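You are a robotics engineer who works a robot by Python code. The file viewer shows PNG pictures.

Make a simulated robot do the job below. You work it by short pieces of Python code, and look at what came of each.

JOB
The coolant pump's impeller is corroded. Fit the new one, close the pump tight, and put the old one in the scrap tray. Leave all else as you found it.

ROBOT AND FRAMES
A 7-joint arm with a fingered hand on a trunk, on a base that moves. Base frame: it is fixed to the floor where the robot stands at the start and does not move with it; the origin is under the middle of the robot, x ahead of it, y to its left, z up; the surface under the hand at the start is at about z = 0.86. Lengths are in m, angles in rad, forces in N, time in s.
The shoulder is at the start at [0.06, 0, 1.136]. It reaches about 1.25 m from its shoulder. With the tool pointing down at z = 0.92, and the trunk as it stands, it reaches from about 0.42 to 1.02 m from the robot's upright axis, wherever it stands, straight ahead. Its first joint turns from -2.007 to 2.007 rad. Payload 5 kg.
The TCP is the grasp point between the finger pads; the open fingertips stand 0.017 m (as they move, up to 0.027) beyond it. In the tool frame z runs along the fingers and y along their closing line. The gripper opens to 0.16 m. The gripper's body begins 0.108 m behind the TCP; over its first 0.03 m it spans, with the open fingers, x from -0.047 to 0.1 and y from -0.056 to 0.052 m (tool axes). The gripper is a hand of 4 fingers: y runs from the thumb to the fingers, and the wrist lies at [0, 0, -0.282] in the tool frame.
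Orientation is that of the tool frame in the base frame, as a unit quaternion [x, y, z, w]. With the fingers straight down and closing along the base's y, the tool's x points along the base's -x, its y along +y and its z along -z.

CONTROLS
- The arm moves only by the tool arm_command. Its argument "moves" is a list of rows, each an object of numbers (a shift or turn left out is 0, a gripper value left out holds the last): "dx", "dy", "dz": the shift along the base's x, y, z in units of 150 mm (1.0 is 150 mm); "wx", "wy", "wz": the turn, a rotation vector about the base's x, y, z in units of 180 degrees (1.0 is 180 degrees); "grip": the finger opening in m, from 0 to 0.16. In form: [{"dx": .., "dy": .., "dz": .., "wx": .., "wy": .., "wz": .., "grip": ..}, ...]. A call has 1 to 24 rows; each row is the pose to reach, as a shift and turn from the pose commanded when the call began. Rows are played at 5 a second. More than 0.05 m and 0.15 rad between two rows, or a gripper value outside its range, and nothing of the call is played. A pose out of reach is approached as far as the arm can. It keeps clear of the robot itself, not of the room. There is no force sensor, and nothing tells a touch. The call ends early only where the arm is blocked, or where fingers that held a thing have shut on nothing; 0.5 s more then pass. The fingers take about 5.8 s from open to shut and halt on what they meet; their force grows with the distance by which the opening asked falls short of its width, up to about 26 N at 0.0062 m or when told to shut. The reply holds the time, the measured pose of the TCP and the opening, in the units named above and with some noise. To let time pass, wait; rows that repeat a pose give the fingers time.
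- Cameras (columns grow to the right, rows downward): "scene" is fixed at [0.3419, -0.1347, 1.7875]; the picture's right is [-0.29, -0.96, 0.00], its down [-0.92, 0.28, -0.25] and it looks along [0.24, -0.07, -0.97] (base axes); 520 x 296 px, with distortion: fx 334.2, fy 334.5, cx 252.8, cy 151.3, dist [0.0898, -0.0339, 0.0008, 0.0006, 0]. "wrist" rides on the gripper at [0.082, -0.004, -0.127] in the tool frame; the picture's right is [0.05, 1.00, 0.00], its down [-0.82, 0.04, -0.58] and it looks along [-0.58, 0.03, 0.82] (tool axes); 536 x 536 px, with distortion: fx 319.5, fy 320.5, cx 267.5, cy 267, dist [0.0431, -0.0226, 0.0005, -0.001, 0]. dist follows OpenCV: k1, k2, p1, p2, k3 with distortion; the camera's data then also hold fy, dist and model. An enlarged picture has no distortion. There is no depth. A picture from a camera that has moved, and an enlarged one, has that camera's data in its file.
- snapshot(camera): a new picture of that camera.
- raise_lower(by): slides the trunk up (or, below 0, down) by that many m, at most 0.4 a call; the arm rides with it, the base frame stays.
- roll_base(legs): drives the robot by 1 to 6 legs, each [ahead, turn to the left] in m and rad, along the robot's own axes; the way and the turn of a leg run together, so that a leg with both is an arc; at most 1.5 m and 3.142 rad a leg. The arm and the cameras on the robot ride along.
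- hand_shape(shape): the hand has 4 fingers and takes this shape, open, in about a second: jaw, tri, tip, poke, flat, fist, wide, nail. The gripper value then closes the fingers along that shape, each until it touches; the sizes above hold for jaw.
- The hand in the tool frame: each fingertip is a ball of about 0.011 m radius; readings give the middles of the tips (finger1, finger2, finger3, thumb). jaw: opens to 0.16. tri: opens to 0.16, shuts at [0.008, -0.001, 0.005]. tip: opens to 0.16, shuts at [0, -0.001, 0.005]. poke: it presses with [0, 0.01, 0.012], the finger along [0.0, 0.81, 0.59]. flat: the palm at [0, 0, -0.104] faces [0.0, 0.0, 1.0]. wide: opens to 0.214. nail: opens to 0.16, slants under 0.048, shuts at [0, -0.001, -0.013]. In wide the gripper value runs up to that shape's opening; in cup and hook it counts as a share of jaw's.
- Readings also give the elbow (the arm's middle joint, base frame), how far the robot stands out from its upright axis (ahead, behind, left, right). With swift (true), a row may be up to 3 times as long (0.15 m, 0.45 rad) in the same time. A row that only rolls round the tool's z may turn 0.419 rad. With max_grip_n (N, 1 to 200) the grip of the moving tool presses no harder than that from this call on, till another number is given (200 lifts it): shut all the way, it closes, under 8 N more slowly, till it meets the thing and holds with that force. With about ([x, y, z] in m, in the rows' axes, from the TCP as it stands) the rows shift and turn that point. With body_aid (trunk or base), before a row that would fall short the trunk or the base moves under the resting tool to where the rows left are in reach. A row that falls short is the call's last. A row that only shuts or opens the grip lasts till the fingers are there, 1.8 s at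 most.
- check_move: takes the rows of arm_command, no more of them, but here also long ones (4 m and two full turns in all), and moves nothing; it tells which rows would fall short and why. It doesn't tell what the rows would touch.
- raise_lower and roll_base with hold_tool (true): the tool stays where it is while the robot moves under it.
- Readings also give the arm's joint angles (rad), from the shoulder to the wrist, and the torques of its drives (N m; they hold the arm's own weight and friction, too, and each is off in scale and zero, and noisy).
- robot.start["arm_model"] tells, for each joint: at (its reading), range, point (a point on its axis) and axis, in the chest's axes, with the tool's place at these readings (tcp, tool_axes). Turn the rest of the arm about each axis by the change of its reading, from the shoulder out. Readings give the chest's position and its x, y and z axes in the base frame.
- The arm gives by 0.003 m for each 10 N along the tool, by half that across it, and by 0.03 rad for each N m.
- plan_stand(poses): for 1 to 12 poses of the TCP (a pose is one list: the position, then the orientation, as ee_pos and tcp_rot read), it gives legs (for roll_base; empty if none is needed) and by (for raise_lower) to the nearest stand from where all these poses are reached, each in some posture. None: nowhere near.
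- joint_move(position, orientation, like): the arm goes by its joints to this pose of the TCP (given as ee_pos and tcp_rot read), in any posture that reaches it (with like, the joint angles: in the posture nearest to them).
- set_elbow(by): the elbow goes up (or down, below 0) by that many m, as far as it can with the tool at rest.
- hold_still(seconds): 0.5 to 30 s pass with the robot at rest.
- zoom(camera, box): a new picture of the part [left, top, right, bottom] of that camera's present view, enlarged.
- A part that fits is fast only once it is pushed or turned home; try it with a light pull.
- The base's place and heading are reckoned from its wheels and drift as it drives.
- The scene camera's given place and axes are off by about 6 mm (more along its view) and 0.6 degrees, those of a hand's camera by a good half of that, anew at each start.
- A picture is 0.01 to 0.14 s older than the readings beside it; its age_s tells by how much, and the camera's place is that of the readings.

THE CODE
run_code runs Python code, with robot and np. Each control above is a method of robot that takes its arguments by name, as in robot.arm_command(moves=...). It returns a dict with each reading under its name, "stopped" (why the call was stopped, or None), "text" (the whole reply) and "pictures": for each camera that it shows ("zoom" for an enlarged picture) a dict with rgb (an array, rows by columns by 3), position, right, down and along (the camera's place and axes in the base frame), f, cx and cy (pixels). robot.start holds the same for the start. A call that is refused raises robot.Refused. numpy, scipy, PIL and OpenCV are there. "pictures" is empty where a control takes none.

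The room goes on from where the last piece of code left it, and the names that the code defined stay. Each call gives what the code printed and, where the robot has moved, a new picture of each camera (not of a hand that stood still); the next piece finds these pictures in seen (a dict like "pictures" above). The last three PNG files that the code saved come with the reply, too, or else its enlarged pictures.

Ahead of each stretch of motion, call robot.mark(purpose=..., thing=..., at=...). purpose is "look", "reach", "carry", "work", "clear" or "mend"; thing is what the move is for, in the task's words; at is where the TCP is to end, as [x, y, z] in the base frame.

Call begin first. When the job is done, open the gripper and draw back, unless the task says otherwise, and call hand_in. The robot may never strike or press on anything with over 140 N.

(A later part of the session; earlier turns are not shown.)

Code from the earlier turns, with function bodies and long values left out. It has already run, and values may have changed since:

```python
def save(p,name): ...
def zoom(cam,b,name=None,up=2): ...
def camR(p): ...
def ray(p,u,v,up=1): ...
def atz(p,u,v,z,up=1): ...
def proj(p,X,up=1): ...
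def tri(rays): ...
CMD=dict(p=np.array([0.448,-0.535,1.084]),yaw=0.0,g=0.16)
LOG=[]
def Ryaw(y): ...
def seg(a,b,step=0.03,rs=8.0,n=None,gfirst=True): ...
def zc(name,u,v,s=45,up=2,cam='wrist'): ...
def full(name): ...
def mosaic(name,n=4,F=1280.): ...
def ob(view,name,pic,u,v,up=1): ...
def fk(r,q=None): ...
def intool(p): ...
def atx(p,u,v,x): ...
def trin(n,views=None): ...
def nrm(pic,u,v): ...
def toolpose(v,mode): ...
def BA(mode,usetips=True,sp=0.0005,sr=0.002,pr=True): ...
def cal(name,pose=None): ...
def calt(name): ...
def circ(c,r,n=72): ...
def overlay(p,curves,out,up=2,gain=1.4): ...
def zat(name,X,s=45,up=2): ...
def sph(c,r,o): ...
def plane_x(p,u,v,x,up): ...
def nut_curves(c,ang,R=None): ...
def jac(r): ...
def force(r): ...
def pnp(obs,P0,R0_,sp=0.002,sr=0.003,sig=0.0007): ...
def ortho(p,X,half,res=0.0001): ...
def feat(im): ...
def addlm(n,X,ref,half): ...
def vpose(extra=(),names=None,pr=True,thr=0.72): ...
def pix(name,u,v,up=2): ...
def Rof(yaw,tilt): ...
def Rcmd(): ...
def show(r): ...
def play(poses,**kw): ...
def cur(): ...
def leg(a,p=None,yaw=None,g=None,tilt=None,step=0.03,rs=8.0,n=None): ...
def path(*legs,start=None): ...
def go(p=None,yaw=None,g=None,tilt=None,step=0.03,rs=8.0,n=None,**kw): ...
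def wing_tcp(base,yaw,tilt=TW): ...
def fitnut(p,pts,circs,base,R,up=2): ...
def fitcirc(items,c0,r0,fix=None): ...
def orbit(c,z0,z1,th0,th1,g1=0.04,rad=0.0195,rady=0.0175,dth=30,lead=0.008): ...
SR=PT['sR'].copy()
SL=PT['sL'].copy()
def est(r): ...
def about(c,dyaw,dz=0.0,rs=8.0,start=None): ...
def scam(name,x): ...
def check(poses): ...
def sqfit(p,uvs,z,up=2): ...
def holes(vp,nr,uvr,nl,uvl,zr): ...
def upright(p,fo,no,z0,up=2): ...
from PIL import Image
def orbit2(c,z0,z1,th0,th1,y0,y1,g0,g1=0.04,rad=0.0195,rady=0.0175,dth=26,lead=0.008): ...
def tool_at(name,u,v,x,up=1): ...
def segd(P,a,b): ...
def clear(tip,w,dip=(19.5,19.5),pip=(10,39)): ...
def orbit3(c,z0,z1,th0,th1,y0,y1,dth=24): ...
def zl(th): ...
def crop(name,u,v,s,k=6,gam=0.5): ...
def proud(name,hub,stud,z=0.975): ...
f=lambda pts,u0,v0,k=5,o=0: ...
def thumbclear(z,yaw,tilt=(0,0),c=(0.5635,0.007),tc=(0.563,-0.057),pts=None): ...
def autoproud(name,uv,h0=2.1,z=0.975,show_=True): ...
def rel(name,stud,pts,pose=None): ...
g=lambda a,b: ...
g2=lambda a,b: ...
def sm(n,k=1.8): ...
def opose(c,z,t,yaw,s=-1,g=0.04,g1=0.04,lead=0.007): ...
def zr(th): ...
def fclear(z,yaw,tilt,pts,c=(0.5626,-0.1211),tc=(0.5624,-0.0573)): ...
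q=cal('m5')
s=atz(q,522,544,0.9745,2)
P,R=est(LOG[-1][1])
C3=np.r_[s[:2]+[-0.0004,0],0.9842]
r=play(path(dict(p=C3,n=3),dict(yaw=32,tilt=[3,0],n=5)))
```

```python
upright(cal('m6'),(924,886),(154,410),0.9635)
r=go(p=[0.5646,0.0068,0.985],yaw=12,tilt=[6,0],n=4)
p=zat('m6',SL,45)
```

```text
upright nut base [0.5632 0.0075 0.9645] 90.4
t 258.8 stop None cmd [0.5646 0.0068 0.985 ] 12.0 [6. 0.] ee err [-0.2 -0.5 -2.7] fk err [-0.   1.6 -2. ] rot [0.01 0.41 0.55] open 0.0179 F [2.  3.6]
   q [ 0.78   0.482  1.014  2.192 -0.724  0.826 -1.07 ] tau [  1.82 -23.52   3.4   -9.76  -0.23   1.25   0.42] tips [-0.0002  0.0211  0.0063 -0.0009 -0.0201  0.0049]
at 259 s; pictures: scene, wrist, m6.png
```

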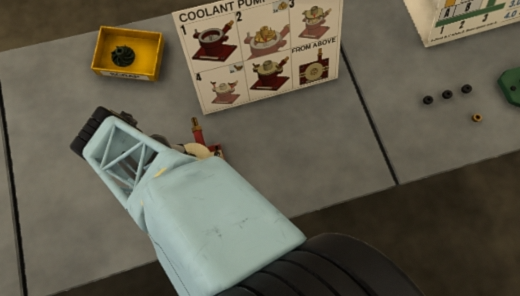

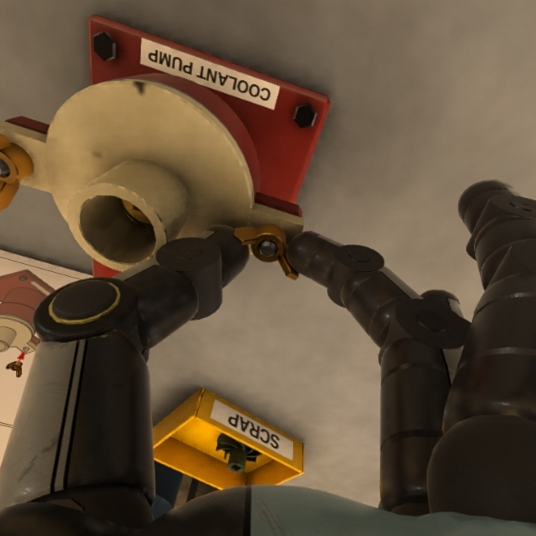

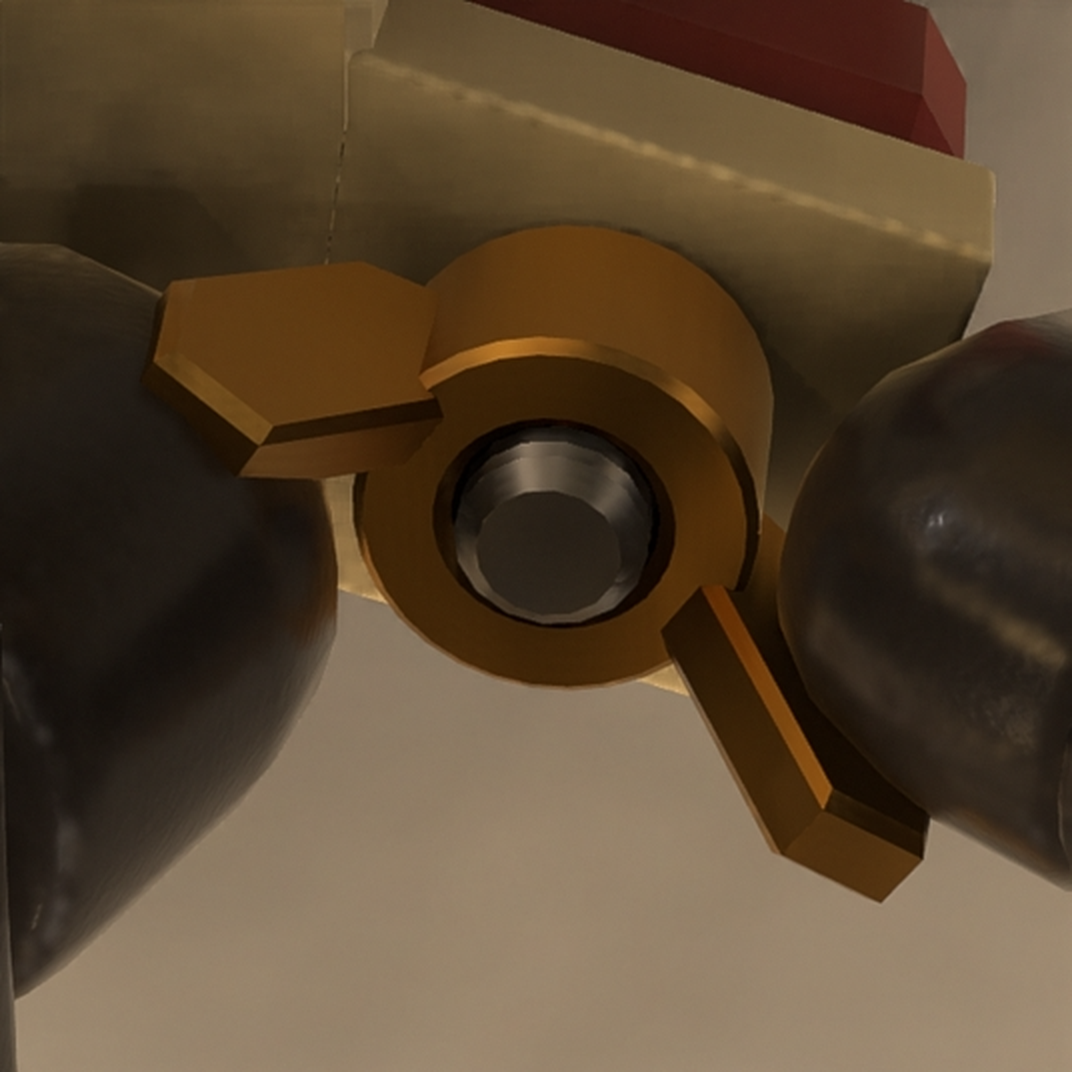

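```python
upright(cal('m6'),(902,880),(148,370),0.9635); autoproud('m6',(554,524),2.2,z=0.975,show_=False)
r=go(yaw=-4,n=3)
p=zat('m7',SL,45); autoproud('m7',(554,524),2.2,z=0.975,show_=False)
```

```text
upright nut base [0.5626 0.007  0.9646] 69.3
m6 centre [0.5634 0.0068 0.975 ] scale 1.007 proud 2.21
t 259.9 stop None cmd [0.5646 0.0068 0.985 ] -4.0 [6. 0.] ee err [-1.1 -1.1 -2.6] fk err [-0.6  1.4 -1.9] rot [0.14 0.26 0.59] open 0.0175 F [2.3 3.5]
   q [ 0.728  0.463  0.946  2.175 -0.658  0.829 -0.853] tau [  1.65 -23.     2.84 -10.18  -0.24   1.26   0.53] tips [-0.0002  0.0211  0.0063 -0.0009 -0.0201  0.0049]
m7 centre [0.5627 0.0072 0.975 ] scale 1.005 proud 2.23
at 260 s; pictures: scene, wrist, m7.png
```

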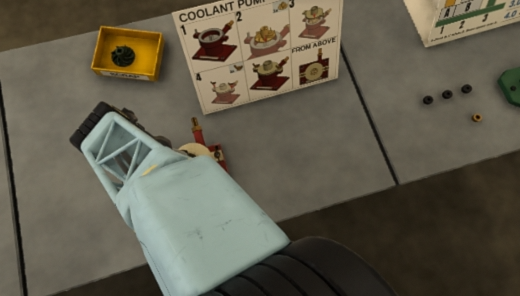

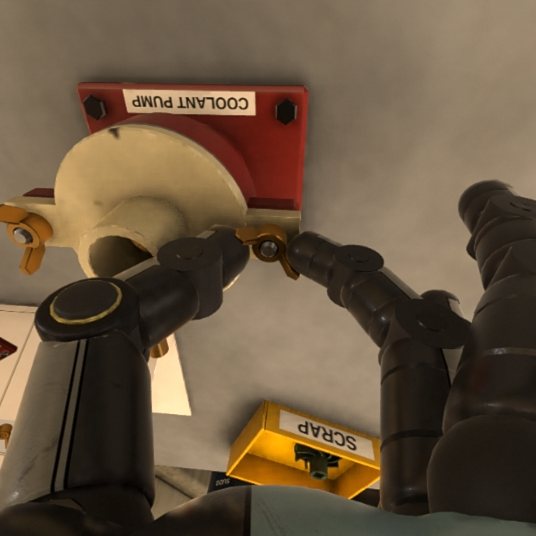

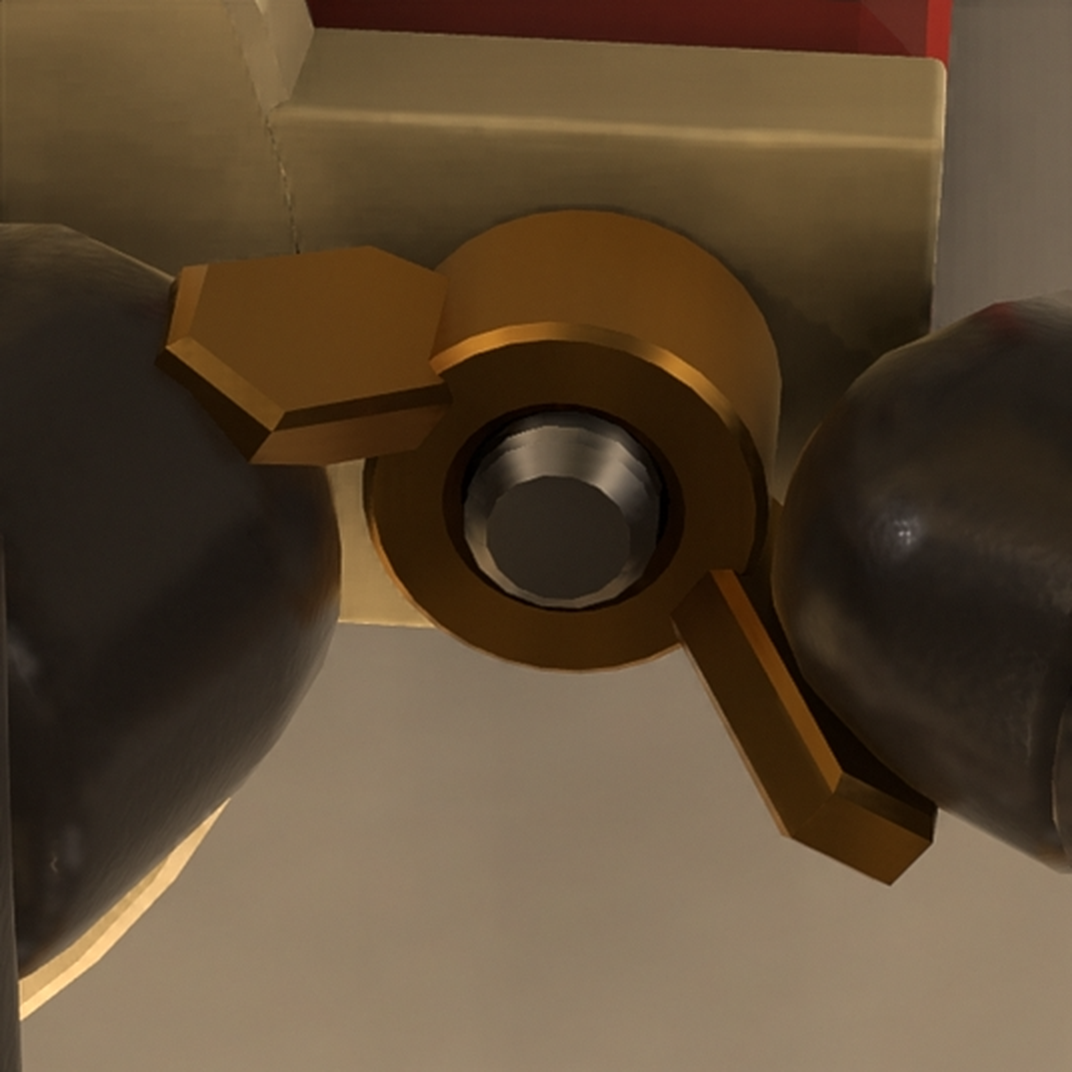

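```python
robot.mark(purpose='clear',thing='left wing nut',at=[0.52,0.07,1.13])
A_=path(dict(p=[0.5642,0.0072,0.988],yaw=4,n=1),dict(p=[0.5642,0.009,1.025],yaw=12,n=2),dict(p=[0.52,0.07,1.13],yaw=20,tilt=[0,0],g=0.07,n=8))
r=play(A_)
p=zat('f1',SL,45); p=zat('f2',SR,45); p=zat('f3',np.array([0.563,-0.057,0.95]),110)
```

```text
t 262.6 stop None cmd [0.52 0.07 1.13] 20.0 [0. 0.] ee err [-0.1 -1.1 -1.6] fk err [ 0.   0.4 -2.1] rot [-0.33  0.26 -0.1 ] open 0.0693 F [ 0.9 -0.5]
   q [ 1.208  0.246  1.51   2.131 -0.295  1.021 -1.459] tau [ -0.35  -7.29   2.93 -13.87   0.26   0.31  -0.12] tips [-0.0006  0.0453  0.0066  0.0005 -0.0478  0.0056]
at 263 s; pictures: scene, wrist, f1.png, f2.png, f3.png
```

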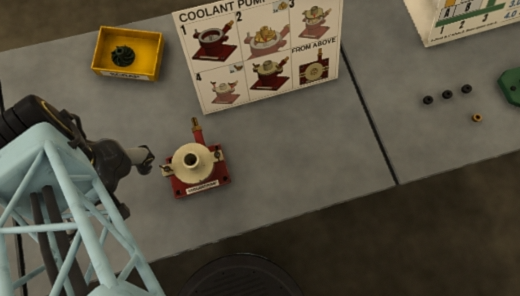

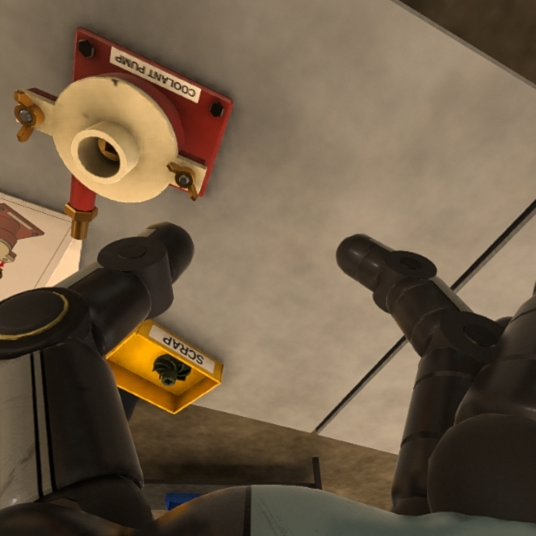

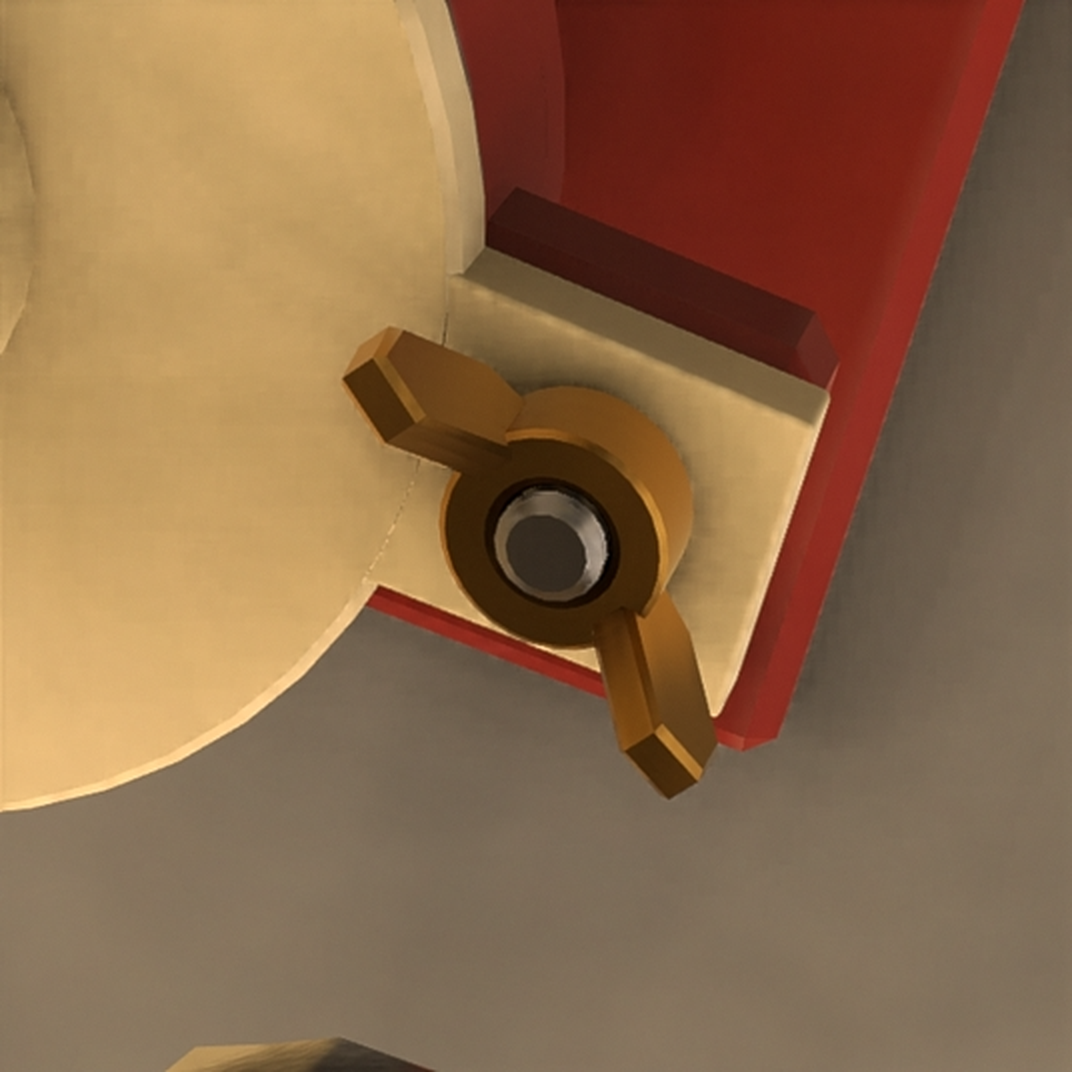

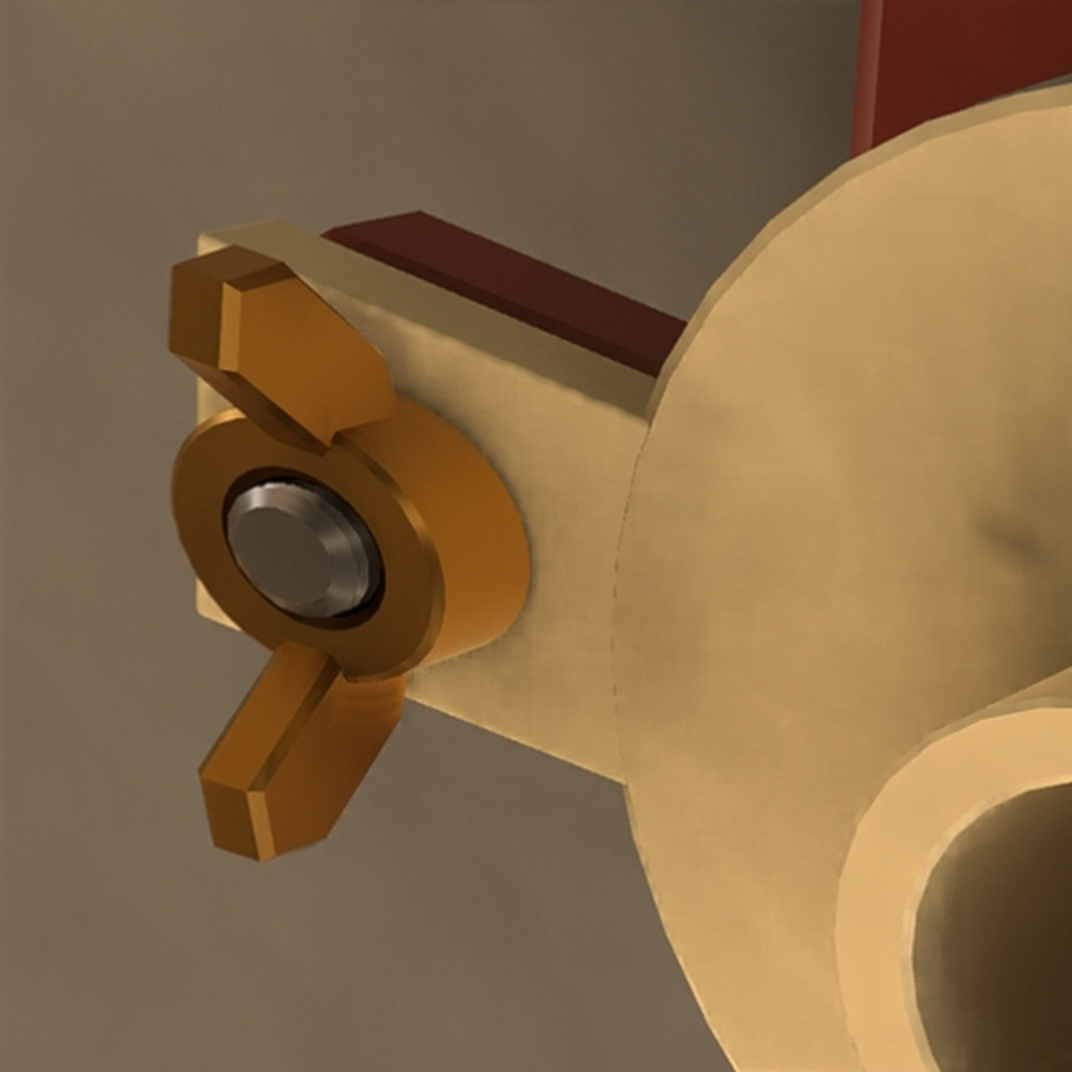

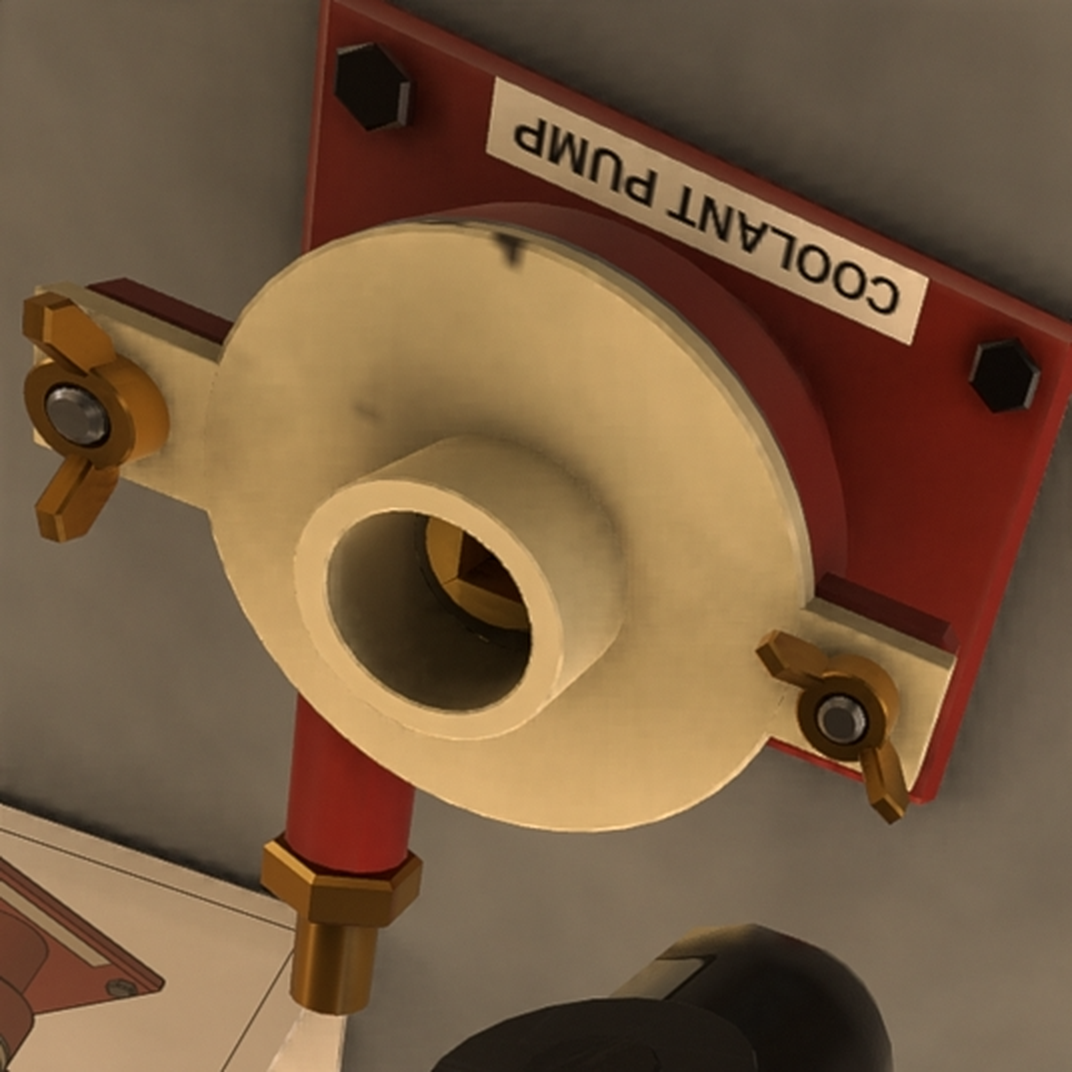

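```python
upright(cal('f1'),(683,790),(358,368),0.9635); upright(cal('f2'),(235,854),(198,273),0.9635)
autoproud('f2',(303,548),2.3,z=0.9745,show_=False)
now=robot.snapshot(camera='scene')['pictures']['scene']['rgb']
Image.fromarray(np.vstack([robot.start['pictures']['scene']['rgb'],now])).resize((1300,1480),Image.BICUBIC).save('final.png')
```

```text
upright nut base [0.5636 0.0075 0.965 ] 53.7
upright nut base [ 0.5623 -0.1192  0.966 ] 2.8
f2 centre [ 0.5634 -0.1205  0.9745] scale 1.01 proud 2.57
at 263 s; pictures: final.png
```

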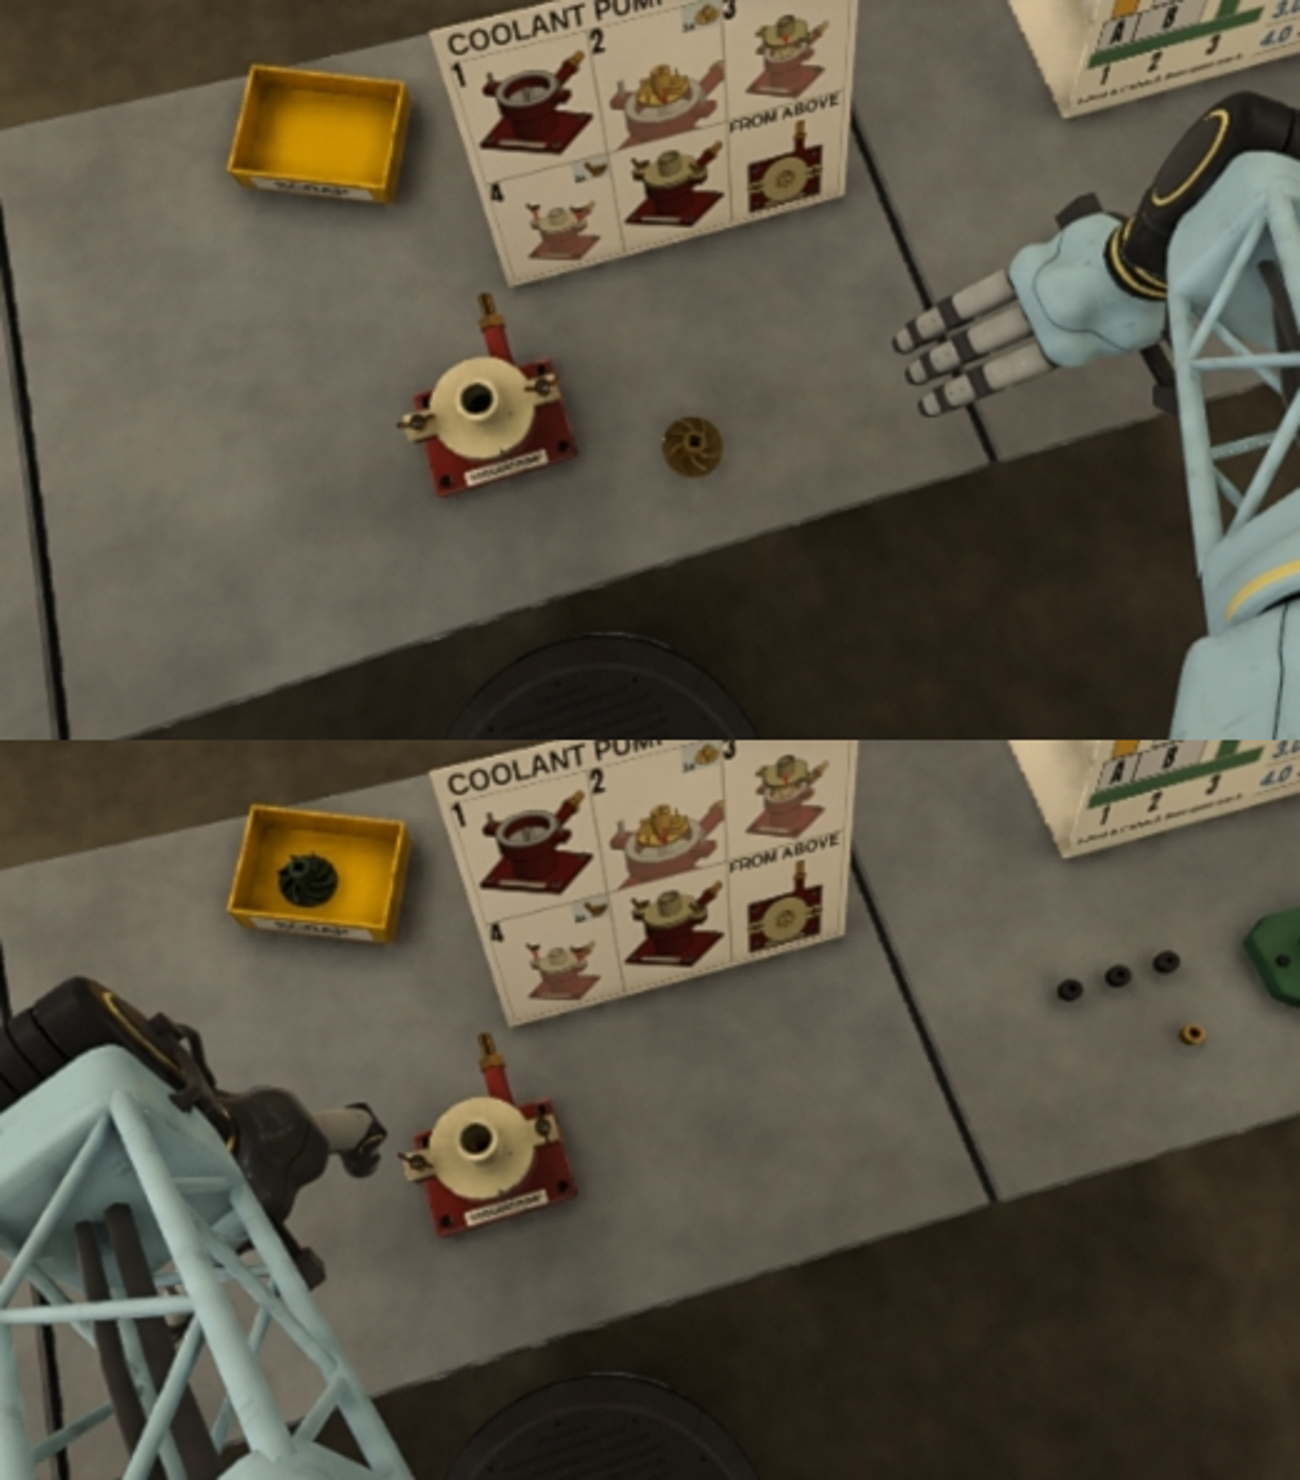

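Request:
hand_in()

```text
Handed in.
```

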